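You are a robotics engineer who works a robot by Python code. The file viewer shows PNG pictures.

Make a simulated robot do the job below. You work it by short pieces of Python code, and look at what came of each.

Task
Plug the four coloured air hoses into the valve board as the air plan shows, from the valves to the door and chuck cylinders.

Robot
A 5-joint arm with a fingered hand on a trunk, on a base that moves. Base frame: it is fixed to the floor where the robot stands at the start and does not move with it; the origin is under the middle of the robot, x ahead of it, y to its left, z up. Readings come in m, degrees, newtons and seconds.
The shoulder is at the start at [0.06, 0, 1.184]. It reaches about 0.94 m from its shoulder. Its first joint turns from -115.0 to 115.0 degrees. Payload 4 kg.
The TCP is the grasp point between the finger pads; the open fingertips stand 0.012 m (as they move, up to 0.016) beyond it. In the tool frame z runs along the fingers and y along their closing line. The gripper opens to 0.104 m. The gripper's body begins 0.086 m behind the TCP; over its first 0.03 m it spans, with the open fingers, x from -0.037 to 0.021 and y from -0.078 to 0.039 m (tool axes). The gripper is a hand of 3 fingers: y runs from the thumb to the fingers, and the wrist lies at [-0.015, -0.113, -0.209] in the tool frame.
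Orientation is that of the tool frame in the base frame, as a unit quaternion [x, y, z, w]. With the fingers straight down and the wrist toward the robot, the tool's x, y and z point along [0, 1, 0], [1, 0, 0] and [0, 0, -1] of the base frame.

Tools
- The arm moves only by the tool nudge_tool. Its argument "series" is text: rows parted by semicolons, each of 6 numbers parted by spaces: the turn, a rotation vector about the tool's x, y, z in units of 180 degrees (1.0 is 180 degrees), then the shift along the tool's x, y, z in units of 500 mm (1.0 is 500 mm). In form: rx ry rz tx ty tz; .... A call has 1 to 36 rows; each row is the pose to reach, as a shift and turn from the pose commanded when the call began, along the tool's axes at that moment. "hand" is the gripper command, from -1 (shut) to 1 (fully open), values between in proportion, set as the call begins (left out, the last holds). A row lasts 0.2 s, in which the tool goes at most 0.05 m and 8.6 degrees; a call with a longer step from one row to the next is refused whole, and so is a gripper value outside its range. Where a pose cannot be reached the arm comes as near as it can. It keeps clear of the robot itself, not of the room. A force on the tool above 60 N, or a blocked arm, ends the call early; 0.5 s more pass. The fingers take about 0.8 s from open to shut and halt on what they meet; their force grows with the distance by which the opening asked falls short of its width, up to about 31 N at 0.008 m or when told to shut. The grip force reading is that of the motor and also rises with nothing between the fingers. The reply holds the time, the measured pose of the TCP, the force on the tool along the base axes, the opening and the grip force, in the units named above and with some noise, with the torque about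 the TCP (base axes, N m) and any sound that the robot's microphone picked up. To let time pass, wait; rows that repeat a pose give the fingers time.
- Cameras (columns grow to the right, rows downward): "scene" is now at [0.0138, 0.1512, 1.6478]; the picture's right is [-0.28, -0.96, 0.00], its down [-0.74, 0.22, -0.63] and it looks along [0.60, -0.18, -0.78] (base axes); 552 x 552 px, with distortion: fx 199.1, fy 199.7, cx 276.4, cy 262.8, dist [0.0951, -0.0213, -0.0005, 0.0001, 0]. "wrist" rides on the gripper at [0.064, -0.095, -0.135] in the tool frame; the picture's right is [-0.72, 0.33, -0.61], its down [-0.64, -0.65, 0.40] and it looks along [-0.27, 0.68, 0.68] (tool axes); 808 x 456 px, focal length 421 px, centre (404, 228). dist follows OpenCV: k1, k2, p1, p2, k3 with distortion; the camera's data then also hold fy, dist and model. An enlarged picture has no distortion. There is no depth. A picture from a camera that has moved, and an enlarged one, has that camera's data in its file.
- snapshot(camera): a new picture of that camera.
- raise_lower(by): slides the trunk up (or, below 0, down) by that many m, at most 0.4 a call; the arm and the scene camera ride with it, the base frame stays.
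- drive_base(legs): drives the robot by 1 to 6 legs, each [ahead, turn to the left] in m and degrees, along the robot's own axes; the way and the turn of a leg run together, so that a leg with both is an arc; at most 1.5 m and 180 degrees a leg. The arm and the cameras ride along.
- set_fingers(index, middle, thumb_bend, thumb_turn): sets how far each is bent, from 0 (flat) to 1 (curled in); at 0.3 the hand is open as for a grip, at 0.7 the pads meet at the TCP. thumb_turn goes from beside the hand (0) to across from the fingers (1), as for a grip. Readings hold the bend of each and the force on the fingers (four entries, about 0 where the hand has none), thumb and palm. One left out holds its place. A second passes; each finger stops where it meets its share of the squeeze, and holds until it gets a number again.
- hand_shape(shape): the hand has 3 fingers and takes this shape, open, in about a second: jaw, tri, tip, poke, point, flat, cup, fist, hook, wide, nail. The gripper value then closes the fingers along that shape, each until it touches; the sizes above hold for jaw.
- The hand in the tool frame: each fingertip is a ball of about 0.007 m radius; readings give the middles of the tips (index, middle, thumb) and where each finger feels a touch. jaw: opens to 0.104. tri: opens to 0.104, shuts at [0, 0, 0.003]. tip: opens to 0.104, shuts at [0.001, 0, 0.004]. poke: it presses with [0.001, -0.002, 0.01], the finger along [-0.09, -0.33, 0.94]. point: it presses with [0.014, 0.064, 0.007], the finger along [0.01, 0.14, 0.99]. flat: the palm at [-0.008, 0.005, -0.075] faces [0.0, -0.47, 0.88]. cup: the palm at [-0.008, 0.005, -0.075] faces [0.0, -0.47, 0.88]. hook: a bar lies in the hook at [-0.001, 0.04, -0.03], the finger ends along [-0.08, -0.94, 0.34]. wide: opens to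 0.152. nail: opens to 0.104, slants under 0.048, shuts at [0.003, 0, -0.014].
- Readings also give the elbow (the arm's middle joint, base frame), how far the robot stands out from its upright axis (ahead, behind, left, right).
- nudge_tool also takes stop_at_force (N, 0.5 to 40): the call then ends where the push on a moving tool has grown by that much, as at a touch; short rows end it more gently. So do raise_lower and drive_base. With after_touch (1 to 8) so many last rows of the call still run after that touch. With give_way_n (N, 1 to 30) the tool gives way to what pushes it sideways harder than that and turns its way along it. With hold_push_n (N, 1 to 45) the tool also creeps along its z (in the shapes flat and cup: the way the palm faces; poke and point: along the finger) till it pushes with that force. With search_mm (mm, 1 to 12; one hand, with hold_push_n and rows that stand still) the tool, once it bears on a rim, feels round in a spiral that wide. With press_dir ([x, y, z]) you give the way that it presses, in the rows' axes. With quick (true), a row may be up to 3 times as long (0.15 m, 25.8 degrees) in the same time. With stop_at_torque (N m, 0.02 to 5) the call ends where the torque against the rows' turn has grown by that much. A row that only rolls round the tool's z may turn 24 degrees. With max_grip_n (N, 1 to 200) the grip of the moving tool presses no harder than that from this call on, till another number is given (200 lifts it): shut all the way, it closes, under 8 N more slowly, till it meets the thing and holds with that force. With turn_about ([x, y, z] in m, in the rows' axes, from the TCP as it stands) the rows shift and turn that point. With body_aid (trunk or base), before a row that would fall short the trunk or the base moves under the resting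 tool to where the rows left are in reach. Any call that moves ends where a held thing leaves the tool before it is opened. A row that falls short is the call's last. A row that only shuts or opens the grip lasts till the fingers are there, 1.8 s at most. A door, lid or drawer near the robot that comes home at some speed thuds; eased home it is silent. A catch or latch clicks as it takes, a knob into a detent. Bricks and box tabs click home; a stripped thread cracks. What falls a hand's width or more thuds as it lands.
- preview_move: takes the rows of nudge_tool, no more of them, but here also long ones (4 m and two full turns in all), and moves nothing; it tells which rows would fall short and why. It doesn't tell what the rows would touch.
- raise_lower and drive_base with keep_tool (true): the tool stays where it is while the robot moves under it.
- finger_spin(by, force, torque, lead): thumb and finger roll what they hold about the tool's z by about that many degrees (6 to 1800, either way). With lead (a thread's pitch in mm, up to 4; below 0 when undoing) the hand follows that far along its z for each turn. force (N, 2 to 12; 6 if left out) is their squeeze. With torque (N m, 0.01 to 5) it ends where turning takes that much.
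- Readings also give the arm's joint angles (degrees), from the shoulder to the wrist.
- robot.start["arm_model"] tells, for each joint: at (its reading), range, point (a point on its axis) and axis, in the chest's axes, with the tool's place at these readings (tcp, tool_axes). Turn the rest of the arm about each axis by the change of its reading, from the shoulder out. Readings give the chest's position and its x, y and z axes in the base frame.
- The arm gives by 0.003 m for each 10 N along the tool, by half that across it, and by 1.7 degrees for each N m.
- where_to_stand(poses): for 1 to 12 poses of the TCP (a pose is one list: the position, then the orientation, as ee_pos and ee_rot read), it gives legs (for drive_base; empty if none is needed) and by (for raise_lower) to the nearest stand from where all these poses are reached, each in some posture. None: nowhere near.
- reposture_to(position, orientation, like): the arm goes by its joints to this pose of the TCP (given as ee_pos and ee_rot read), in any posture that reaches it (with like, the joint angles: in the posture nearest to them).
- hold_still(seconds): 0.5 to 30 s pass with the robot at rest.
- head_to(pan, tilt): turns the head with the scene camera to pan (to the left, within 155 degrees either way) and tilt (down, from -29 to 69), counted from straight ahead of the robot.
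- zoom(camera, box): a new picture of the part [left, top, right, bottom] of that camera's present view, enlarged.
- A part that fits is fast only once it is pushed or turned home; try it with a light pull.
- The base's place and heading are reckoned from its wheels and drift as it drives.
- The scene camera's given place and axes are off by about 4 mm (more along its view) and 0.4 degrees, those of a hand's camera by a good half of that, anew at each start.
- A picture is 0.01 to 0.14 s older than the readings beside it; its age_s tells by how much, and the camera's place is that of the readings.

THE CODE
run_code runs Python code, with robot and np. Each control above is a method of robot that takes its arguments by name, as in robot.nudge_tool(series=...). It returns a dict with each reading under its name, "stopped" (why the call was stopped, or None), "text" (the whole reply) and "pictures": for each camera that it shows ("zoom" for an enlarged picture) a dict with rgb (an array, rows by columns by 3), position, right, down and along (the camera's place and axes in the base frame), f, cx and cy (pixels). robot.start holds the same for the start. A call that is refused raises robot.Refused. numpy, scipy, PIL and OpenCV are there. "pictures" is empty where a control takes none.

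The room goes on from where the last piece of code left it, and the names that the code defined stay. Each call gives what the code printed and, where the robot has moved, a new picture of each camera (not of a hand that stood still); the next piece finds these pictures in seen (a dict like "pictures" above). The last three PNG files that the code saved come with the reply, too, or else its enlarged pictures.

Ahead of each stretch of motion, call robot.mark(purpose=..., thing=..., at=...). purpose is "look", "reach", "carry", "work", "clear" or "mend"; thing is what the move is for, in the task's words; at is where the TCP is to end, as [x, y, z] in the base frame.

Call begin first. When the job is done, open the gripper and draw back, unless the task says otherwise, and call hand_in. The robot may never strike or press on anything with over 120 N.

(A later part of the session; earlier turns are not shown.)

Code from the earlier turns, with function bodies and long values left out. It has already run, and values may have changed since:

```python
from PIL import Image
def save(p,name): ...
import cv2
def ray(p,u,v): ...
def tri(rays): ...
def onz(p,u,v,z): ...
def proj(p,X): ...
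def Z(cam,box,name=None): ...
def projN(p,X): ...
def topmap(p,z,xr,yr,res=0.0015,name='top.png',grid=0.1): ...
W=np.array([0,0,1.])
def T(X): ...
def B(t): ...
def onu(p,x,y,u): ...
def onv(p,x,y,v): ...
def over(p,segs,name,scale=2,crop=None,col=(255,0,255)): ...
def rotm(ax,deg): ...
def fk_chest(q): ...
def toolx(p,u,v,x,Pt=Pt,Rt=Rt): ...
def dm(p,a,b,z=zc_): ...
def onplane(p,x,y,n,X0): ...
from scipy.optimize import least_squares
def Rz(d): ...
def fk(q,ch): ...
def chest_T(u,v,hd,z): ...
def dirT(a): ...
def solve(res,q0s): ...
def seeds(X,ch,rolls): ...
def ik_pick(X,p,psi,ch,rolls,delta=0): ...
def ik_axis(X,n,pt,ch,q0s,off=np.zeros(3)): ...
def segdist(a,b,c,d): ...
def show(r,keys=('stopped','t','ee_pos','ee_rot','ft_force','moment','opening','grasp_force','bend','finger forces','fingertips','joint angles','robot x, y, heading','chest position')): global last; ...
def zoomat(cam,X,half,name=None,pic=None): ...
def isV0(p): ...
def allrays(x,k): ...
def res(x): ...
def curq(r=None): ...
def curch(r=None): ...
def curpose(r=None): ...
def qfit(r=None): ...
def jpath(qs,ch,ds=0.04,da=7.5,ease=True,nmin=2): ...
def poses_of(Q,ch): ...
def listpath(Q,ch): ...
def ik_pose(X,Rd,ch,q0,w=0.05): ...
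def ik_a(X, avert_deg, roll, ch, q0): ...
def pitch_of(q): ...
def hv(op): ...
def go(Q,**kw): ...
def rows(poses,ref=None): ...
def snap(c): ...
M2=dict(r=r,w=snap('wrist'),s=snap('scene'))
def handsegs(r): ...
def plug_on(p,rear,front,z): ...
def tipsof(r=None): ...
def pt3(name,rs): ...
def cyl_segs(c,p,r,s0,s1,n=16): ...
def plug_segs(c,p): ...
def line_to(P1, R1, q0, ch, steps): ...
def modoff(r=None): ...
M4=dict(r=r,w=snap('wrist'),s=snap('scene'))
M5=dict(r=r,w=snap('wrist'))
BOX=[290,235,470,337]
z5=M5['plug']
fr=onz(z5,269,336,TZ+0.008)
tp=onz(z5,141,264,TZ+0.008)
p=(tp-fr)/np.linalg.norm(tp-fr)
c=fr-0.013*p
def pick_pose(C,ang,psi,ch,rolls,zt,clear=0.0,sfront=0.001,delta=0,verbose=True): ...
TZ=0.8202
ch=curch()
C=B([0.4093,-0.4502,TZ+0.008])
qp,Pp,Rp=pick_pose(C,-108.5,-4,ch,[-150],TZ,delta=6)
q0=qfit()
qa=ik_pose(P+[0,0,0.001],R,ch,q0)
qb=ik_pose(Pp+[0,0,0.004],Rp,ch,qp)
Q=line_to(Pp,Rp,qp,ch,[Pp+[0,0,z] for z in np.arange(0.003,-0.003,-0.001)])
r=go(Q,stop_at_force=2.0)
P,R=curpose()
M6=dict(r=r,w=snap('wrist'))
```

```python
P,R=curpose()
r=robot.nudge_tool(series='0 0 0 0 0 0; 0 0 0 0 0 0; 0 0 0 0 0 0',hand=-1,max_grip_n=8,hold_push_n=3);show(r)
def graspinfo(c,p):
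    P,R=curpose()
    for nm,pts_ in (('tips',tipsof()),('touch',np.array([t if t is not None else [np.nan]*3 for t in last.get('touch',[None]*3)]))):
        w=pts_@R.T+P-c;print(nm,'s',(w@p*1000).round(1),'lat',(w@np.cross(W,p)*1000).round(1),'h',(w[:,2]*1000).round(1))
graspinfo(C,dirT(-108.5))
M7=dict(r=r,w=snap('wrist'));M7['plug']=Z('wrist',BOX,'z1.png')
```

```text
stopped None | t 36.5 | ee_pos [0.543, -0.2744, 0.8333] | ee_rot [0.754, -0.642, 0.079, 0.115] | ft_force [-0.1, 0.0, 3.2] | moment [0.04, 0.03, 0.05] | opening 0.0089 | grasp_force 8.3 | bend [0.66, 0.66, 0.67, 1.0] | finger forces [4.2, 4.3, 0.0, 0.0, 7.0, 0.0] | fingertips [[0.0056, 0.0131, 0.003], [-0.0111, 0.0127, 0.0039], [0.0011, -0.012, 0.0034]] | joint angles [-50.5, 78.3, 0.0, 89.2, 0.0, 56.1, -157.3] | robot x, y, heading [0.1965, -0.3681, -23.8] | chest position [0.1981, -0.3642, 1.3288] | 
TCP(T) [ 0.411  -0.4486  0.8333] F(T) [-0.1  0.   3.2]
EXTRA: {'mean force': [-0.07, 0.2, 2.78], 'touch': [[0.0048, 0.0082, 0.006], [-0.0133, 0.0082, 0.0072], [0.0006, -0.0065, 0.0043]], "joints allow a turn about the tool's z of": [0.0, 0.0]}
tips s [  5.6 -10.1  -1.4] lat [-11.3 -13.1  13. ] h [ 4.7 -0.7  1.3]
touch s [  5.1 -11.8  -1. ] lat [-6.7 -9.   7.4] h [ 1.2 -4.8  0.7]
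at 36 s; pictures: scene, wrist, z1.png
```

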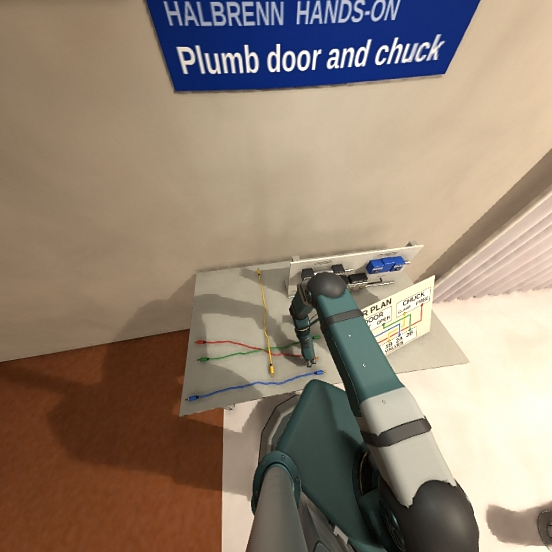

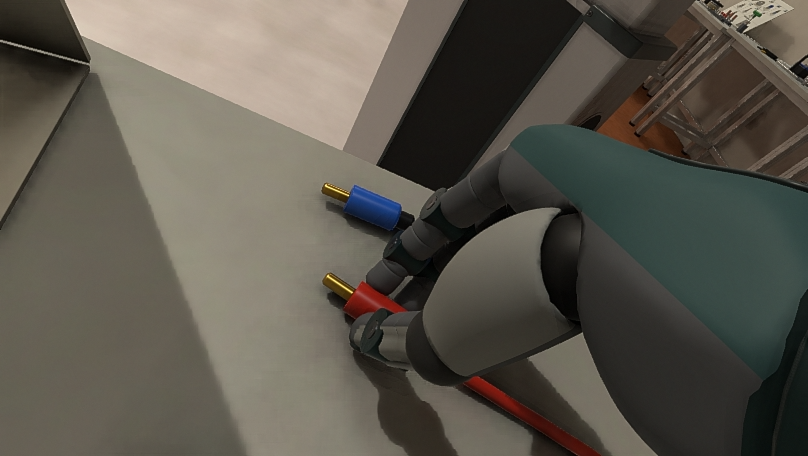

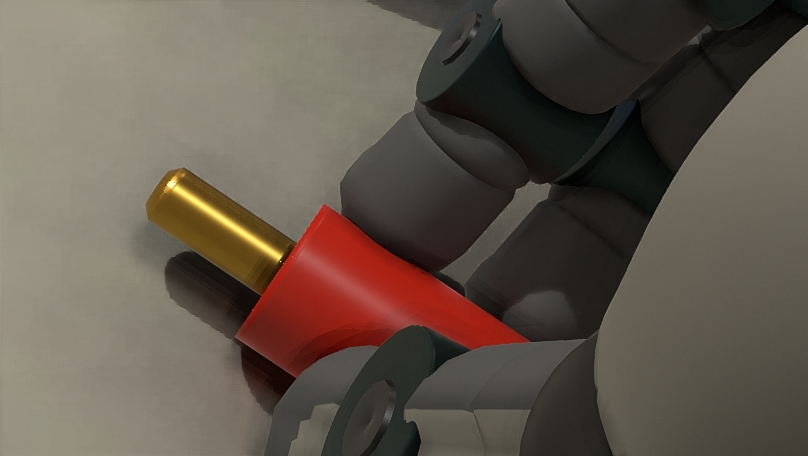

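```python
robot.mark(purpose='carry',thing='red air hose plug to valve port 1A',at=B([0.655,-0.632,0.897]).tolist())
ch=curch();P,R=curpose()
Q=line_to(P,R,qfit(),ch,[P+[0,0,z] for z in (0.003,0.009,0.017,0.027,0.036,0.04)])
r=go(Q)
M8=dict(r=r,w=snap('wrist'));M8['plug']=Z('wrist',BOX,'z1.png')
```

```text
stopped None | t 38.0 | ee_pos [0.5429, -0.2735, 0.8728] | ee_rot [0.754, -0.642, 0.08, 0.115] | ft_force [0.1, 1.1, -1.1] | moment [-0.03, -0.02, 0.02] | opening 0.0086 | grasp_force 8.1 | bend [0.66, 0.66, 0.67, 1.0] | finger forces [4.2, 2.1, 0.0, 0.0, 6.1, 0.0] | fingertips [[0.0057, 0.0126, 0.0041], [-0.0111, 0.0127, 0.0039], [0.0003, -0.0109, 0.0033]] | joint angles [-50.6, 72.0, 0.0, 94.7, 0.0, 56.9, -157.2] | robot x, y, heading [0.1965, -0.3681, -23.8] | chest position [0.1983, -0.364, 1.3287] | 
TCP(T) [ 0.4112 -0.4477  0.8728] F(T) [ 0.5  1.  -1.1]
EXTRA: {'touch': [[0.0045, 0.0083, 0.0056], [-0.0111, 0.0071, 0.0045], [-0.0005, -0.005, 0.0052]], "joints allow a turn about the tool's z of": [0.0, 0.0]}
at 38 s; pictures: scene, wrist, z1.png
```

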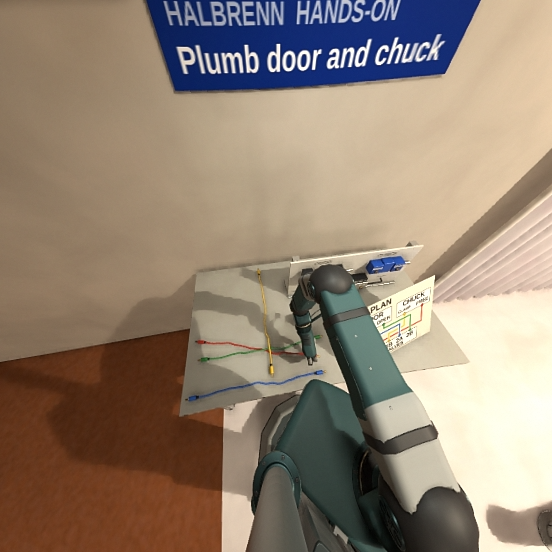

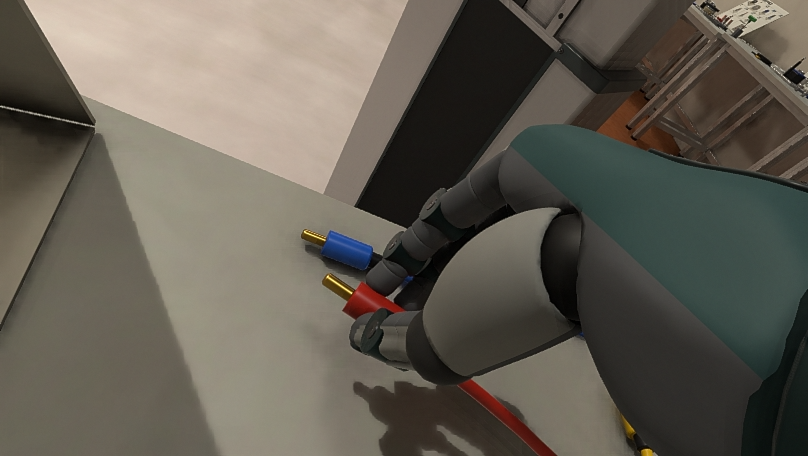

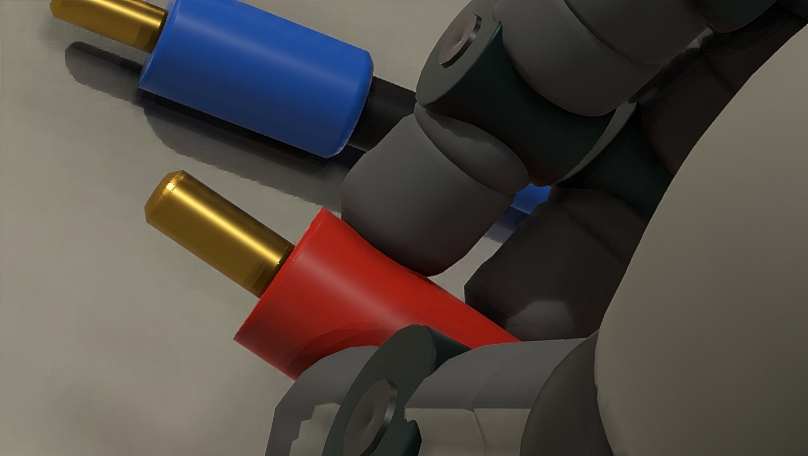

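```python
# in-hand pose from the picture taken while the plug still lay on the table
P7,R7=curpose(M7['r']);z7=M7['plug']
fr=onz(z7,281,271,TZ+0.008);tp=onz(z7,160,187,TZ+0.008)
p=(tp-fr)/np.linalg.norm(tp-fr);print('front in tool',R7.T@(fr-P7),'axis',R7.T@p,np.linalg.norm(tp-fr))
ch=curch();q0=qfit();print(q0,pitch_of(q0))
w1=ik_a(B([0.415,-0.475,0.97]),128,-157,ch,q0)
w2=ik_a(B([0.40,-0.505,1.12]),115,-150,ch,q0)
Q=jpath([q0,w1,w2],ch,ds=0.025);listpath(Q,ch)
r=go(Q)
M9=dict(r=r,w=snap('wrist'),s=snap('scene'));M9['plug']=Z('wrist',BOX,'z1.png')
zoomat('scene',B([0.5,-0.25,0.85]),70,'z2.png',M9['s']);
```

```text
front in tool [0.0125 0.0026 0.009 ] axis [0.9564 0.1035 0.2732] 0.014022387040108938
[ -50.6339   72.026    94.4983   57.012  -157.1393] 133.5362840616375
[ -50.   70.   96.   57. -157.] tcp [ 0.412 -0.451  0.882] wrist [ 0.55  -0.41   1.072] cam [ 0.508 -0.499  1.023]
[ -49.   67.   99.   56. -157.] tcp [ 0.413 -0.456  0.9  ] wrist [ 0.549 -0.418  1.092] cam [ 0.506 -0.506  1.042]
[ -48.   63.  102.   56. -157.] tcp [ 0.414 -0.463  0.924] wrist [ 0.546 -0.428  1.119] cam [ 0.502 -0.515  1.068]
[ -47.   58.  106.   56. -157.] tcp [ 0.415 -0.47   0.948] wrist [ 0.542 -0.438  1.146] cam [ 0.498 -0.524  1.094]
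[ -46.   54.  109.   56. -157.] tcp [ 0.415 -0.475  0.972] wrist [ 0.538 -0.446  1.174] cam [ 0.494 -0.531  1.12 ]
[ -45.   49.  112.   56. -157.] tcp [ 0.415 -0.481  0.996] wrist [ 0.533 -0.453  1.201] cam [ 0.488 -0.537  1.147]
[ -44.   44.  115.   56. -156.] tcp [ 0.414 -0.486  1.02 ] wrist [ 0.526 -0.46   1.229] cam [ 0.48  -0.543  1.174]
[ -43.   39.  118.   56. -155.] tcp [ 0.411 -0.491  1.044] wrist [ 0.517 -0.466  1.256] cam [ 0.471 -0.549  1.2  ]
[ -42.   34.  120.   56. -154.] tcp [ 0.409 -0.496  1.068] wrist [ 0.507 -0.471  1.284] cam [ 0.461 -0.553  1.227]
[ -41.   29.  123.   56. -152.] tcp [ 0.405 -0.501  1.092] wrist [ 0.496 -0.476  1.311] cam [ 0.448 -0.557  1.254]
[ -41.   25.  125.   56. -151.] tcp [ 0.402 -0.504  1.11 ] wrist [ 0.486 -0.479  1.332] cam [ 0.438 -0.559  1.274]
[ -41.   23.  126.   56. -150.] tcp [ 0.4   -0.505  1.12 ] wrist [ 0.481 -0.48   1.343] cam [ 0.433 -0.56   1.285]
stopped stopped in row 6: the held thing left the tool; the commanded pose is now the measured one | t 40.2 | ee_pos [0.5555, -0.2946, 0.9543] | ee_rot [0.726, -0.677, 0.093, 0.082] | ft_force [0.1, 0.5, -0.9] | moment [-0.01, 0.0, 0.01] | opening 0.0 | grasp_force 6.0 | bend [0.69, 0.7, 0.7, 1.0] | finger forces [0.0, 0.1, 0.1, 0.0, 0.1, 0.1] | fingertips [[0.0056, 0.007, 0.0043], [-0.0109, 0.0065, 0.0047], [-0.0003, -0.0056, 0.0037]] | joint angles [-46.2, 56.7, 0.0, 106.8, 0.0, 55.3, -156.9] | robot x, y, heading [0.1966, -0.3681, -23.8] | chest position [0.1989, -0.3645, 1.3292] | 
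TCP(T) [ 0.4155 -0.4719  0.9543] F(T) [ 0.3  0.4 -0.9]
EXTRA: {"joints allow a turn about the tool's z of": [0.0, 0.0], 'heard': 'thud', 'stopped in row 6': 'the held thing left the tool; the commanded pose is now the measured one'}
at 41 s; pictures: scene, wrist, z1.png, z2.png
```

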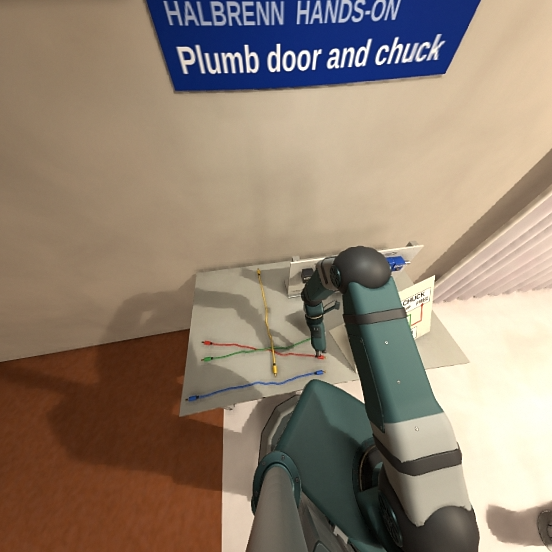

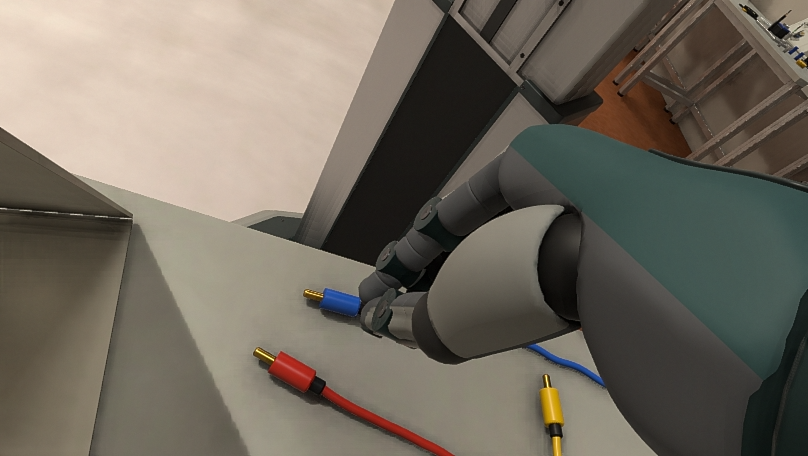

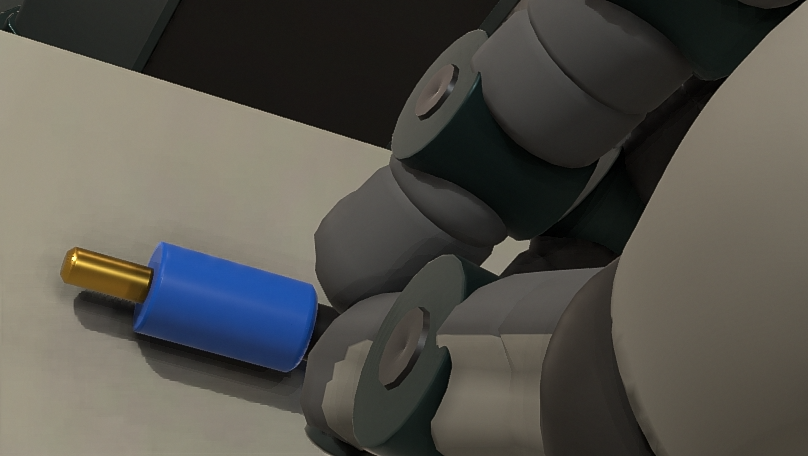

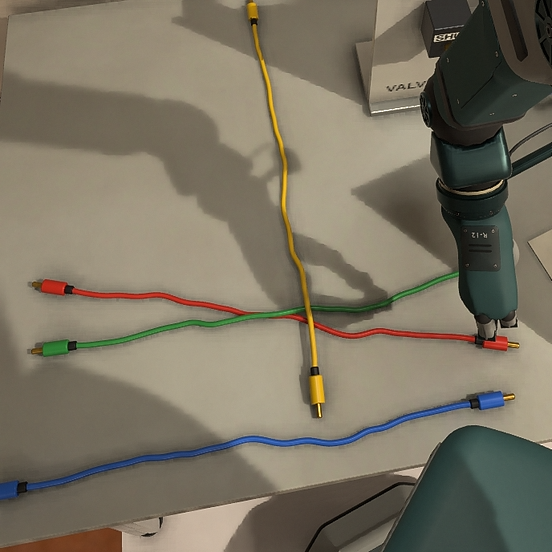

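```python
robot.mark(purpose='mend',thing='red air hose plug (slipped, pick up again)',at=B([0.412,-0.49,0.835]).tolist())
r=robot.hand_shape(shape='nail');show(r)
N0=dict(r=r,w=snap('wrist'));N0['plug']=Z('wrist',[230,320,390,410],'z1.png')
def toolx2(M,key,u,v,x):
    P,R=curpose(M['r']);return toolx(M[key],u,v,x,P,R)
print('jaw .034 index DIP,PIP',toolx2(M2,'w',402,229,0.0145),toolx2(M2,'w',441,189,0.0145),'thumb IP',toolx2(M2,'w',360,365,0.009))
print('jaw .009 index DIP,PIP',toolx2(M8,'w',393,245,0.0145),toolx2(M8,'w',431,203,0.0145),'thumb IP',toolx2(M8,'w',374,327,0.009))
```

```text
stopped None | t 41.5 | ee_pos [0.5546, -0.2952, 0.9558] | ee_rot [0.726, -0.676, 0.093, 0.082] | ft_force [0.2, -0.2, 0.8] | moment [0.01, 0.01, -0.04] | opening 0.0951 | grasp_force 0.1 | bend [0.34, 0.91, 0.34, 0.98] | finger forces [0.1, 0.0, 0.0, 0.0, 0.1, 0.0] | fingertips [[0.0006, 0.0517, 0.0047], [-0.0084, -0.0054, -0.0443], [0.0004, -0.0561, 0.0034]] | joint angles [-46.2, 56.7, 0.0, 106.8, 0.0, 55.3, -156.9] | robot x, y, heading [0.1965, -0.3681, -23.8] | chest position [0.1975, -0.3636, 1.3299] | 
TCP(T) [ 0.4145 -0.4722  0.9558] F(T) [ 0.1 -0.3  0.8]
jaw .034 index DIP,PIP [ 0.0145  0.0334 -0.0091] [ 0.0145  0.0476 -0.0292] thumb IP [ 0.009  -0.0335 -0.0164]
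jaw .009 index DIP,PIP [ 0.0145  0.022  -0.0129] [ 0.0145  0.0379 -0.03  ] thumb IP [ 0.009  -0.0174 -0.0178]
at 42 s; pictures: scene, wrist, z1.png
```

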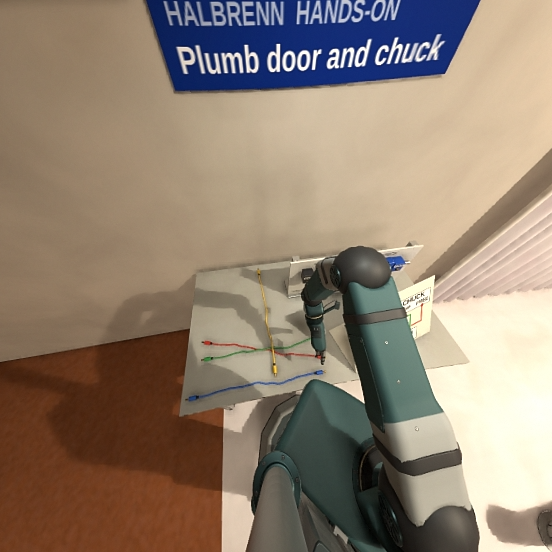

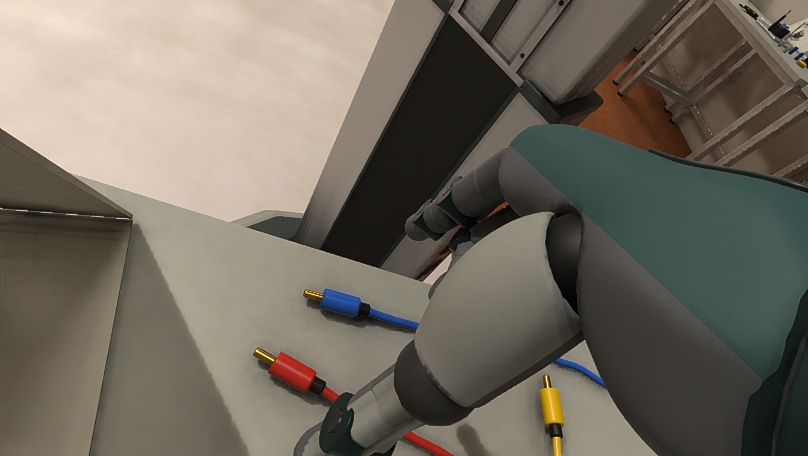

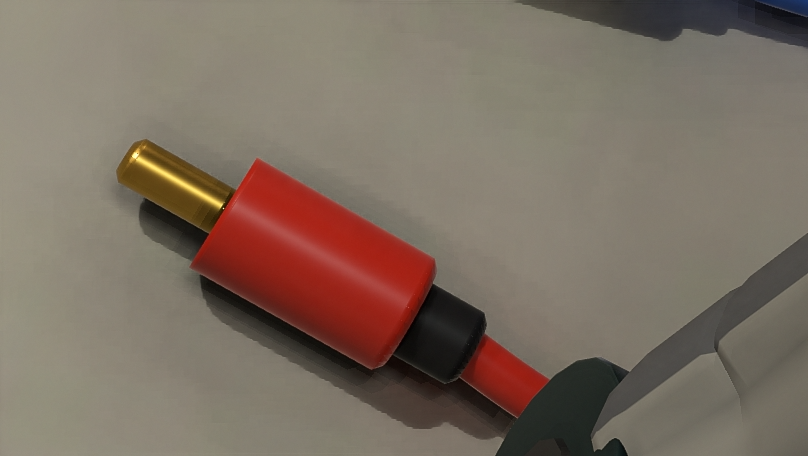

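```python
zn=N0['plug']
def plug_from(p,front,tip,z=None):
    z=z or TZ+0.008
    fr=onz(p,*front,z);tp=onz(p,*tip,z);d=(tp-fr);L=np.linalg.norm(d);d/=L
    c=fr-0.013*d;a=np.degrees(np.arctan2(T(d)[1],T(d)[0]));print('plug',T(c),'dir %.1f'%a,'nozzle %.4f'%L);return c,a
C,ang=plug_from(zn,(224.5,213.5),(125,155));
fr=onz(zn,224.5,213.5,TZ+0.008);re=onz(zn,407,316,TZ+0.008);d=T(fr-re);print(np.degrees(np.arctan2(d[1],d[0])),np.linalg.norm(d),dm(zn,(258,159),(191,267),TZ+0.008))
ch=curch()
for psi in (0,):
    q,e,pt,pts=ik_pick(C+[0,0,0.0],dirT(ang),psi,ch,[-150]);print(q,e,pt,np.degrees(np.arcsin(pt[2])),T(pts[3]))
```

```text
plug [ 0.4062 -0.485   0.8282] dir -107.8 nozzle 0.0143
-106.6675272179138 0.026333683977014227 0.016248555724506585
[ -43.4815   76.6193   93.8479   48.4397 -158.9794] 1.7542510323653705e-15 [0.9742 0.     0.2256] 13.03680035900514 [ 0.5331 -0.4607  1.0286]
at 42 s; pictures: none, as the robot has not moved
```

```python
ang=-107.0
qp,e,pt,pts=ik_pick(C+[0,0,0.03],dirT(ang),0,ch,[-150])
Q=jpath([qfit(),qp],ch,ds=0.025,nmin=5)
r=go(Q,hand=hv(0.028))
N1=dict(r=r,w=snap('wrist'));N1['plug']=Z('wrist',[290,215,530,350],'z1.png')
graspinfo(C,dirT(ang))
```

```text
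stopped None | t 45.4 | ee_pos [0.5514, -0.3104, 0.859] | ee_rot [0.726, -0.68, 0.079, 0.073] | ft_force [-0.1, -0.8, -0.9] | moment [-0.03, -0.02, 0.01] | opening 0.03 | grasp_force 3.8 | bend [0.71, 0.93, 0.5, 1.0] | finger forces [0.0, 0.0, 0.0, 0.0, 0.0, 0.0] | fingertips [[0.0027, 0.0213, -0.0144], [-0.0091, -0.0041, -0.047], [0.0021, -0.0227, -0.0156]] | joint angles [-43.5, 71.4, 0.0, 98.5, 0.0, 48.8, -159.9] | robot x, y, heading [0.1965, -0.3681, -23.8] | chest position [0.1977, -0.3635, 1.3299] | 
TCP(T) [ 0.4061 -0.4853  0.859 ] F(T) [-0.4 -0.7 -0.9]
EXTRA: {"joints allow a turn about the tool's z of": [0.0, 0.0]}
tips s [ -0.1 -18.7  -1. ] lat [-21.4   3.9  22.6] h [45.4 74.8 46.5]
touch s [nan nan nan] lat [nan nan nan] h [nan nan nan]
at 45 s; pictures: scene, wrist, z1.png
```

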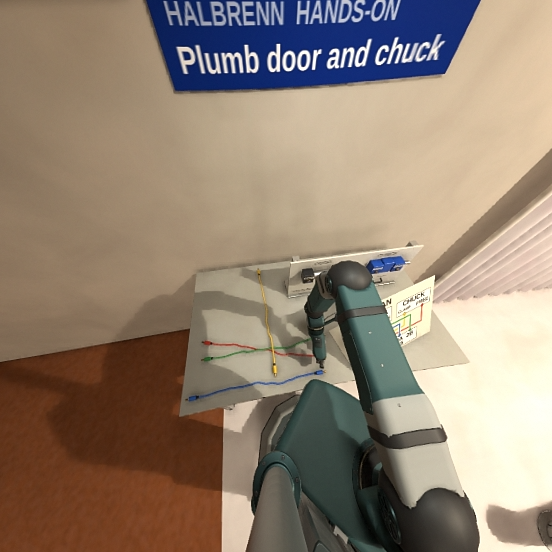

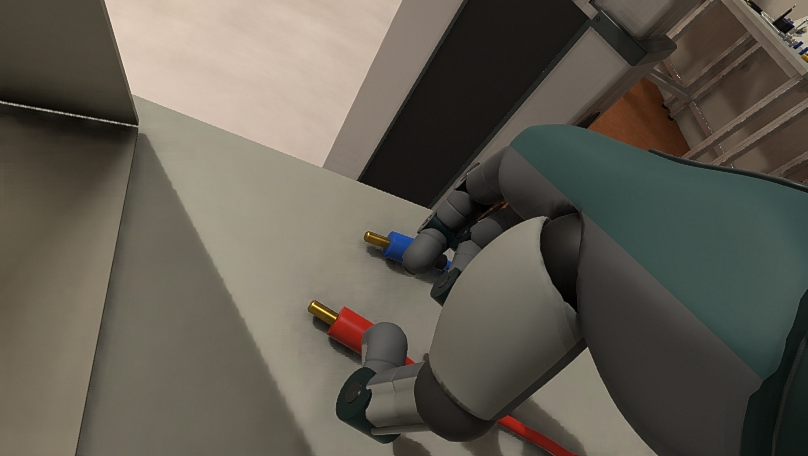

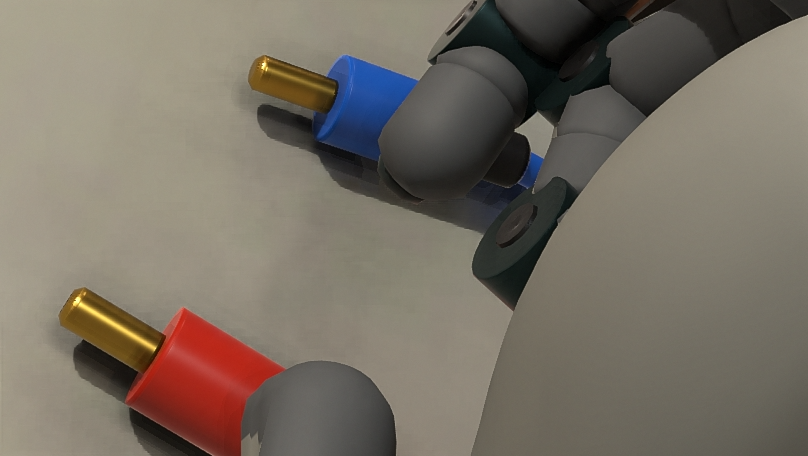

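```python
ch=curch();P,R=curpose()
mid=(tipsof()[0]+tipsof()[2])/2
p=dirT(ang)
Xg=C-0.001*p-R@mid; Xg[2]=TZ+0.0075-(R@mid)[2]
qg,e,pt,pts=ik_pick(Xg,p,1.0,ch,[-150]);Pg,Rg,_=fk(qg,ch);print(T(Xg),e)
dz=[0.036,0.031,0.026,0.021,0.016,0.011,0.007,0.005]+list(np.arange(0.0035,-0.004,-0.0012))
Q=line_to(Pg,Rg,qg,ch,[Pg+[0,0,z] for z in dz])
r=go(Q,stop_at_force=2.5)
graspinfo(C,p)
N2=dict(r=r,w=snap('wrist'));N2['plug']=Z('wrist',[300,235,480,337],'z1.png')
```

```text
[ 0.4056 -0.4847  0.8125] 3.707280887204006e-15
stopped stopped in row 13: the force on the tool changed by as much as was asked; the commanded pose now lies on the row's line, as far along as the tool got | t 48.6 | ee_pos [0.5503, -0.3094, 0.8144] | ee_rot [0.725, -0.681, 0.084, 0.068] | ft_force [0.4, -0.5, 1.4] | moment [0.03, -0.02, 0.0] | opening 0.0286 | grasp_force 0.0 | bend [0.71, 0.93, 0.5, 1.0] | finger forces [0.5, 0.5, 0.1, 0.1, 0.0, 0.1] | fingertips [[0.0027, 0.0213, -0.0144], [-0.0091, -0.0041, -0.047], [0.0011, -0.0217, -0.0141]] | joint angles [-43.7, 78.3, 0.0, 93.2, 0.0, 46.4, -159.7] | robot x, y, heading [0.1965, -0.3681, -23.8] | chest position [0.1975, -0.3636, 1.3299] | 
TCP(T) [ 0.4054 -0.4839  0.8144] F(T) [ 0.2 -0.6  1.4]
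EXTRA: {'touch': [[-0.0002, 0.0193, -0.0079], [-0.0069, 0.002, -0.0243], None], "joints allow a turn about the tool's z of": [0.0, 0.0], 'stopped in row 13': "the force on the tool changed by as much as was asked; the commanded pose now lies on the row's line, as far along as the tool got"}
tips s [ -1.2 -19.7  -2.7] lat [-22.6   2.3  20.4] h [ 0.5 30.2  0.5]
touch s [ -2.7 -12.7   nan] lat [-20.5  -3.5   nan] h [-6.4  8.4  nan]
at 49 s; pictures: scene, wrist, z1.png
```

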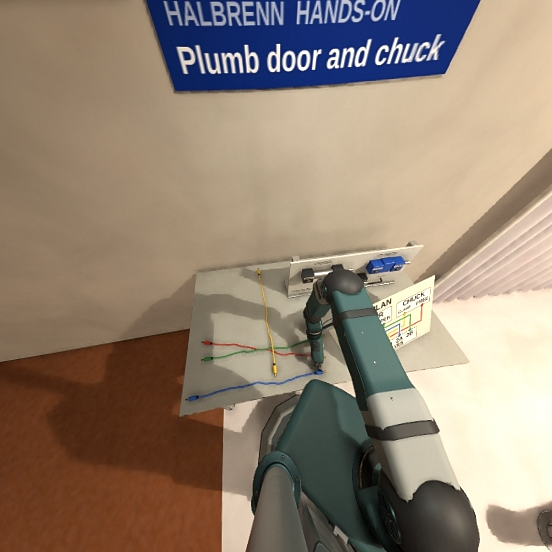

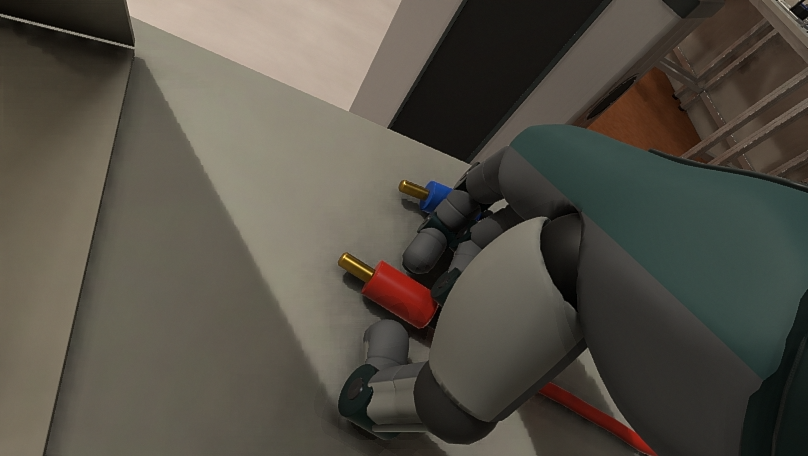

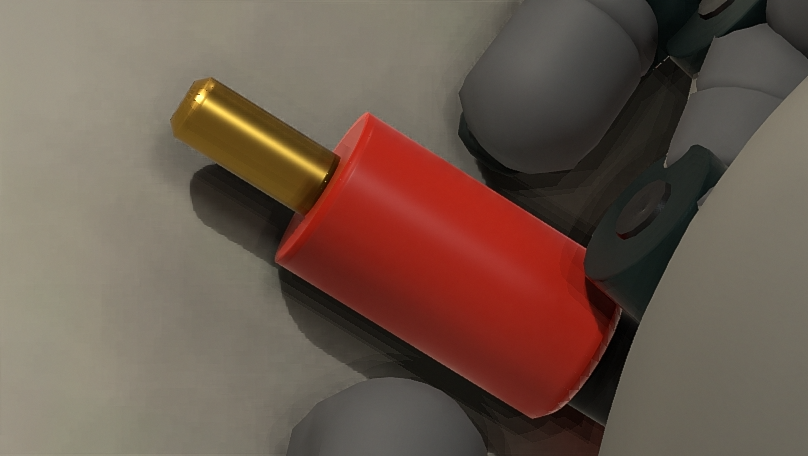

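```python
r=robot.nudge_tool(series='0 0 0 0 0 0; 0 0 0 0 0 0; 0 0 0 0 0 0',hand=-1,max_grip_n=8,hold_push_n=3);show(r)
graspinfo(C,p)
BOX2=[300,235,480,337]
N3=dict(r=r,w=snap('wrist'));N3['plug']=Z('wrist',BOX2,'z1.png')
```

```text
stopped None | t 50.8 | ee_pos [0.5501, -0.3101, 0.8129] | ee_rot [0.724, -0.681, 0.084, 0.069] | ft_force [0.3, -0.4, 4.4] | moment [0.06, 0.06, -0.01] | opening 0.0103 | grasp_force 7.5 | bend [0.74, 1.0, 0.5, 1.0] | finger forces [9.9, 0.1, 0.0, 0.0, 9.2, 0.0] | fingertips [[0.0029, 0.0111, -0.0142], [-0.009, -0.0037, -0.0569], [0.0031, -0.0137, -0.0149]] | joint angles [-43.6, 78.4, 0.0, 93.1, 0.0, 46.4, -159.8] | robot x, y, heading [0.1965, -0.3681, -23.8] | chest position [0.1973, -0.3637, 1.33] | 
TCP(T) [ 0.405  -0.4845  0.8129] F(T) [ 0.1 -0.5  4.4]
EXTRA: {'mean force': [-0.79, -0.46, 4.02], 'touch': [[0.002, 0.0083, -0.012], None, [0.0022, -0.0087, -0.0138]], "joints allow a turn about the tool's z of": [0.0, 0.0]}
tips s [ -0.4 -21.2  -0.3] lat [-12.7   1.6  12.1] h [-1.  38.4  0.1]
touch s [-0.8  nan -0.9] lat [-9.8  nan  7.1] h [-3.3  nan -1.2]
at 51 s; pictures: scene, wrist, z1.png
```

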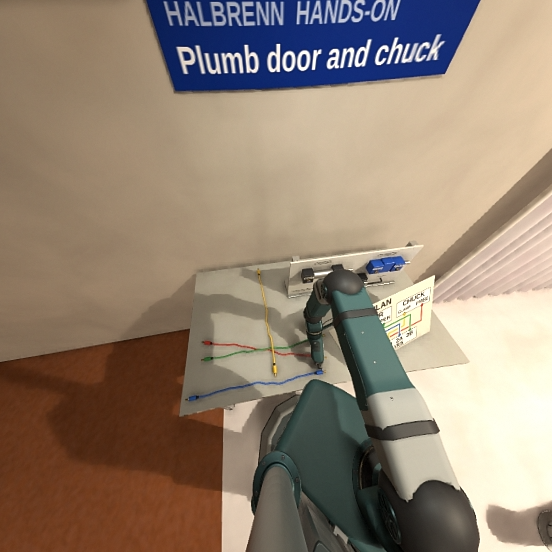

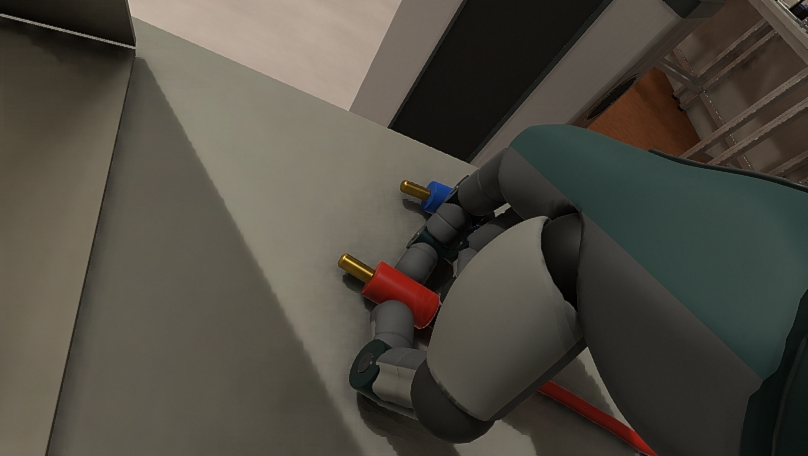

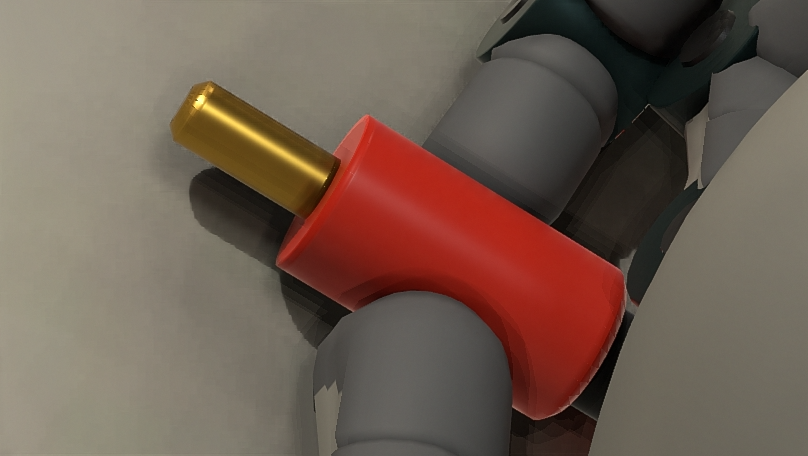

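```python
from scipy.spatial import ConvexHull
from scipy import ndimage as ndi
DIM=dict(rb=0.008,lb=0.013,rn=0.003,ln=0.027,ch=0.0012)
_t=np.linspace(0,2*np.pi,48,endpoint=False)
def rings(c,p,prof):
    a=np.cross(p,[0.3,0.5,0.81]);a/=np.linalg.norm(a);b=np.cross(p,a)
    return np.vstack([c+p*s+r*(np.outer(np.cos(_t),a)+np.outer(np.sin(_t),b)) for s,r in prof])
def hulls(pic,c,p,D=DIM):
    body=projN(pic,rings(c,p,[(D['lb'],D['rb']),(-D['lb']+0.001,D['rb']),(-D['lb'],D['rb']-0.001)]))
    noz=projN(pic,rings(c,p,[(D['lb'],D['rn']),(D['ln']-D['ch'],D['rn']),(D['ln'],D['rn']-D['ch'])]))
    return ConvexHull(body),ConvexHull(noz)
def sdh(h,x): return (x@h.equations[:,:2].T+h.equations[:,2]).max(1)
def fgmap(pic):
    im=cv2.GaussianBlur(pic['rgb'].astype(np.float32),(0,0),0.8)
    g=im/np.array([1.06,1.0,0.90],np.float32)
    return (g.max(2)-g.min(2))/(g.max(2)+25), im
def edgepts(pic,c,p,rng,D=DIM):
    sat,im=fgmap(pic);hb,hn=hulls(pic,c,p,D);out=[]
    for h,o,k in ((hb,hn,0),(hn,hb,1)):
        Vx=h.points[h.vertices];Vx=np.vstack([Vx,Vx[:1]]);L=np.r_[0,np.cumsum(np.linalg.norm(np.diff(Vx,axis=0),axis=1))]
        s=np.arange(0,L[-1],L[-1]/(160 if k==0 else 110));x=np.c_[np.interp(s,L,Vx[:,0]),np.interp(s,L,Vx[:,1])]
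        n=h.equations[np.argmax(x@h.equations[:,:2].T+h.equations[:,2],1),:2]
        keep=sdh(o,x)>max(3,rng*0.4);x=x[keep];n=n[keep]
        t=np.arange(-rng-3,rng+3.01,0.5)
        xy=x[:,None]+n[:,None]*t[None,:,None]
        S=ndi.map_coordinates(sat,[xy[...,1],xy[...,0]],order=1,mode='nearest')
        RGB=np.stack([ndi.map_coordinates(im[...,j],[xy[...,1],xy[...,0]],order=1,mode='nearest') for j in range(3)],-1)
        G=np.linalg.norm(np.gradient(RGB,axis=1),axis=2)
        for i in range(len(x)):
            d=S[i,:-10]-S[i,10:]; d=np.where((S[i,:-10]>0.25),d,0)*np.exp(-0.5*(t[5:-5]/(rng*1.2))**2)
            j=np.argmax(d)
            if d[j]<0.13: continue
            lo=max(j+1,1);hi=min(j+10,len(t)-1);w=G[i,lo:hi]**4
            out.append(np.r_[x[i]+n[i]*(w@t[lo:hi]/w.sum()),k])
    return np.array(out)
def fitplug(pics,c,p,D=DIM,zfix=None,name=None,rngs=(22,12,6,4),prior=None):
    if isinstance(pics,dict): pics=[pics]
    c=np.array(c,float);p=np.array(p,float)/np.linalg.norm(p)
    for rng in rngs:
        sc=[np.clip(q['f']/((c-q['position'])@q['along'])/10000,0.25,1.5) for q in pics]
        E=[edgepts(q,c,p,max(3,rng*k),D) for q,k in zip(pics,sc)]
        a=np.cross(p,W);a/=np.linalg.norm(a);b=np.cross(a,p)
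        def par(x):
            pp=p+x[3]*0.02*a+x[4]*0.02*b;return c+x[:3]*0.001,pp/np.linalg.norm(pp)
        def res(x):
            cc,pp=par(x);o=[]
            for q,e in zip(pics,E):
                hb,hn=hulls(q,cc,pp,D);o.append(np.where(e[:,2]==0,sdh(hb,e[:,:2]),sdh(hn,e[:,:2])))
            o.append(x*0.05)
            if zfix is not None: o.append(np.r_[np.full(400,(cc[2]-zfix)*300),np.full(400,pp[2]*5)])
            return np.concatenate(o)
        s=least_squares(res,np.zeros(5),loss='cauchy',f_scale=max(0.7,rng/7),diff_step=None,jac='3-point',x_scale=1.0)
        c,p=par(s.x)
    rr=s.fun[:sum(len(e) for e in E)];inl=np.abs(rr)<1.5
    if name:
        q=pics[0];im=q['rgb'].copy()
        for h in hulls(q,c,p,D): cv2.polylines(im,[np.round(h.points[h.vertices]*16).astype(np.int32)],True,(0,255,255),1,cv2.LINE_AA,4)
        for e in E[0]: cv2.circle(im,(int(round(e[0])),int(round(e[1]))),1,(255,255,255),-1)
        Image.fromarray(im).save(name)
    return c,p,(int(inl.sum()),len(rr),round(float(np.sqrt(np.mean(rr[inl]**2))),2))
def intool(c,p,r=None):
    P,R=curpose(r);return R.T@(c-P),R.T@p
def rep(tag,c,p,info,r=None):
    g,pt=intool(c,p,r);t=T(p)
    print(tag,'T',T(c),'dir %.1f elev %.1f'%(np.degrees(np.arctan2(t[1],t[0])),np.degrees(np.arcsin(t[2]))),'| tool mm',(g*1000).round(1),'beta %.1f delta %.1f'%(np.degrees(np.arctan2(pt[2],pt[0])),np.degrees(np.arcsin(pt[1]))),info);return g,pt
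for tag,M,c0,a0 in (('N0',N0,C,-107),('N2',N2,C,-107),('N3',N3,C,-107),('M4',M4,B([0.4069,-0.4488,0.8285]),-106),('M7',M7,B([0.4093,-0.4502,0.8282]),-108.5),('M8',M8,B([0.4095,-0.4495,0.8677]),-108.5)):
    c_,p_,info=fitplug(M['plug'],c0,dirT(a0),name='z1.png' if tag=='N3' else ('z2.png' if tag=='M8' else None));rep(tag,c_,p_,info,M['r'])
```

```text
N0 T [ 0.3999 -0.4813  0.8089] dir -103.2 elev 10.6 | tool mm [-23.6  12.3 145.4] beta 3.7 delta -3.4 (148, 197, 0.53)
N2 T [ 0.4061 -0.4858  0.8306] dir -107.6 elev 0.9 | tool mm [  5.   -1.5 -15.5] beta 11.4 delta 0.6 (110, 172, 0.73)
N3 T [ 0.4065 -0.4861  0.8289] dir -107.0 elev 0.7 | tool mm [  4.5  -2.2 -15.3] beta 11.7 delta -0.1 (115, 181, 0.75)
M4 T [ 0.4091 -0.4494  0.8308] dir -108.6 elev -0.2 | tool mm [-1.1 -2.4  3.9] beta 20.7 delta 2.6 (116, 185, 0.71)
M7 T [ 0.4078 -0.4498  0.8265] dir -107.6 elev 0.4 | tool mm [-0.1  2.4  7.2] beta 15.5 delta 5.6 (121, 156, 0.56)
M8 T [ 0.4057 -0.4479  0.8649] dir -108.0 elev 0.7 | tool mm [-1.   4.8  8.3] beta 15.3 delta 5.9 (115, 160, 0.63)
at 51 s; pictures: z1.png, z2.png
```

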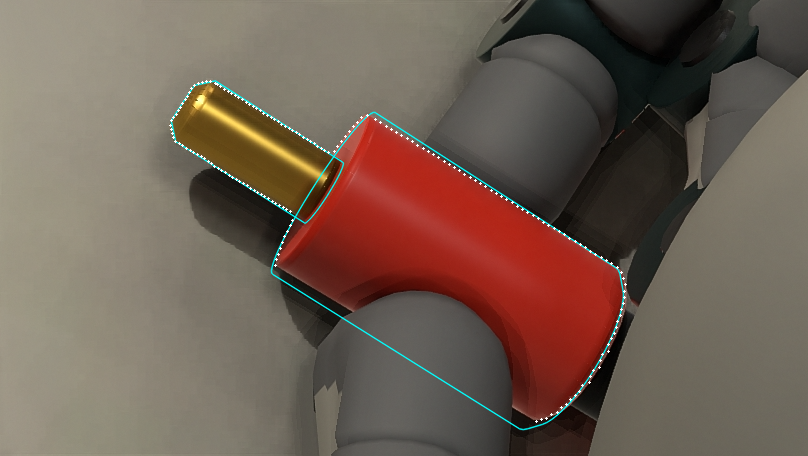

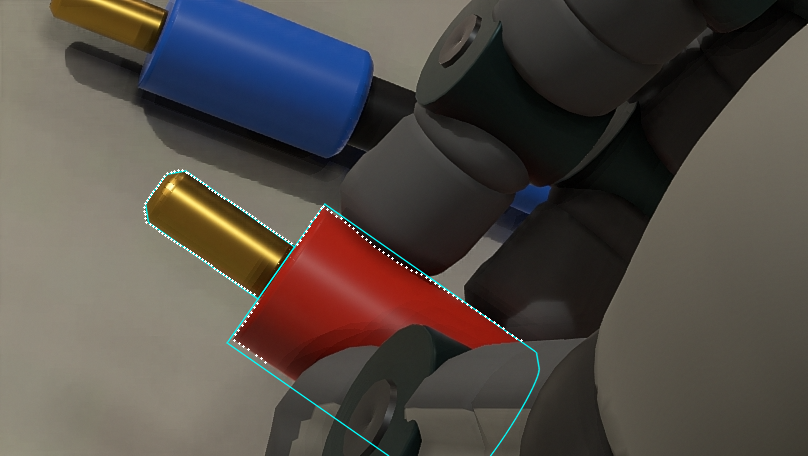

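```python
def edgepts(pic,c,p,rng,D=DIM):
    sat,im=fgmap(pic);hb,hn=hulls(pic,c,p,D);out=[]
    for h,o,k in ((hb,hn,0),(hn,hb,1)):
        Vx=h.points[h.vertices];Vx=np.vstack([Vx,Vx[:1]]);L=np.r_[0,np.cumsum(np.linalg.norm(np.diff(Vx,axis=0),axis=1))]
        s=np.arange(0,L[-1],L[-1]/(200 if k==0 else 110));x=np.c_[np.interp(s,L,Vx[:,0]),np.interp(s,L,Vx[:,1])]
        n=h.equations[np.argmax(x@h.equations[:,:2].T+h.equations[:,2],1),:2]
        keep=sdh(o,x)>max(3,rng*0.4);x=x[keep];n=n[keep]
        t=np.arange(-rng-12,rng+12.01,0.5)
        xy=x[:,None]+n[:,None]*t[None,:,None]
        S=ndi.map_coordinates(sat,[xy[...,1],xy[...,0]],order=1,mode='nearest')
        RGB=np.stack([ndi.map_coordinates(im[...,j],[xy[...,1],xy[...,0]],order=1,mode='nearest') for j in range(3)],-1)
        G=np.linalg.norm(np.gradient(RGB,axis=1),axis=2)
        J=np.arange(24,len(t)-24)
        for i in range(len(x)):
            sin_=np.array([S[i,j-22:j-3].max() for j in J]);sout=np.array([S[i,j+5:j+12].mean() for j in J])
            ok=(sin_>0.25)&(sin_-sout>0.12)&(sout<0.33)
            d=np.where(ok,G[i,J]*(sin_-sout),0)*np.exp(-0.5*(t[J]/(rng*1.2))**2)
            j=J[np.argmax(d)]
            if d.max()<=0 or G[i,j]<2.5: continue
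            w=G[i,j-4:j+5]**4
            out.append(np.r_[x[i]+n[i]*(w@t[j-4:j+5]/w.sum()),k])
    return np.array(out)
data=[(N0['plug'],C,-107),(N2['plug'],C,-107),(N3['plug'],C,-107),(M4['plug'],B([0.4069,-0.4488,0.8285]),-106),(M6['plug'],B([0.4093,-0.4502,0.8282]),-108.5)]
D=dict(DIM);st=[(c0.copy(),a0) for _,c0,a0 in data]
for rng in (14,8,5,4):
    E=[edgepts(d[0],c0,dirT(a0),rng,D) for d,(c0,a0) in zip(data,st)]
    def unp(x):
        Dn=dict(zip(D,np.array(list(D.values()))+x[:5]*0.001))
        return Dn,[(np.r_[c0[:2]+x[5+3*i:7+3*i]*0.001,TZ+0.0077],a0+x[7+3*i]) for i,(c0,a0) in enumerate(st)]
    def res(x):
        Dn,sn=unp(x);o=[]
        for d,e,(c0,a0) in zip(data,E,sn):
            hb,hn=hulls(d[0],c0,dirT(a0),Dn);o.append(np.where(e[:,2]==0,sdh(hb,e[:,:2]),sdh(hn,e[:,:2])))
        return np.concatenate(o)
    s_=least_squares(res,np.zeros(5+3*len(data)),loss='cauchy',f_scale=max(0.7,rng/7),jac='3-point');D,st=unp(s_.x)
    print({k:round(v*1000,2) for k,v in D.items()},np.median(np.abs(s_.fun)))
DIM.update(D)
for tag,M,c0,a0 in (('N0',N0,C,-107),('N2',N2,C,-107),('N3',N3,C,-107),('M4',M4,B([0.4069,-0.4488,0.8285]),-106),('M7',M7,B([0.4093,-0.4502,0.8282]),-108.5),('M8',M8,B([0.4095,-0.4495,0.8677]),-108.5)):
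    c_,p_,info=fitplug(M['plug'],c0,dirT(a0),name='z1.png' if tag=='N3' else ('z2.png' if tag=='M8' else None));rep(tag,c_,p_,info,M['r'])
```

```text
{'rb': np.float64(7.48), 'lb': np.float64(13.5), 'rn': np.float64(2.97), 'ln': np.float64(27.43), 'ch': np.float64(1.0)} 0.3169924363118497
{'rb': np.float64(7.49), 'lb': np.float64(13.49), 'rn': np.float64(2.98), 'ln': np.float64(27.42), 'ch': np.float64(1.01)} 0.3417651070123071
{'rb': np.float64(7.48), 'lb': np.float64(13.47), 'rn': np.float64(2.99), 'ln': np.float64(27.41), 'ch': np.float64(1.01)} 0.27762017205994116
{'rb': np.float64(7.48), 'lb': np.float64(13.48), 'rn': np.float64(2.98), 'ln': np.float64(27.41), 'ch': np.float64(1.01)} 0.2757955258267657
N0 T [ 0.4057 -0.4847  0.8274] dir -106.6 elev 0.6 | tool mm [-17.6   5.6 128. ] beta 13.6 delta 0.1 (271, 272, 0.31)
N2 T [ 0.405  -0.4849  0.8296] dir -106.6 elev 0.1 | tool mm [  4.3  -0.2 -14.6] beta 12.3 delta -0.4 (254, 256, 0.35)
N3 T [ 0.4055 -0.4853  0.8278] dir -106.0 elev 0.1 | tool mm [  3.8  -0.9 -14.4] beta 12.4 delta -1.1 (227, 234, 0.37)
M4 T [ 0.4071 -0.4486  0.8287] dir -106.6 elev 0.0 | tool mm [-2.1 -0.4  6.1] beta 20.2 delta 0.6 (204, 214, 0.43)
M7 T [ 0.4092 -0.4496  0.8288] dir -107.1 elev -0.4 | tool mm [0.  1.2 4.8] beta 16.2 delta 5.0 (159, 177, 0.45)
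M8 T [ 0.4064 -0.4475  0.8663] dir -107.2 elev 0.1 | tool mm [-1.1  4.2  6.8] beta 15.9 delta 5.1 (167, 185, 0.29)
at 51 s; pictures: z1.png, z2.png
```

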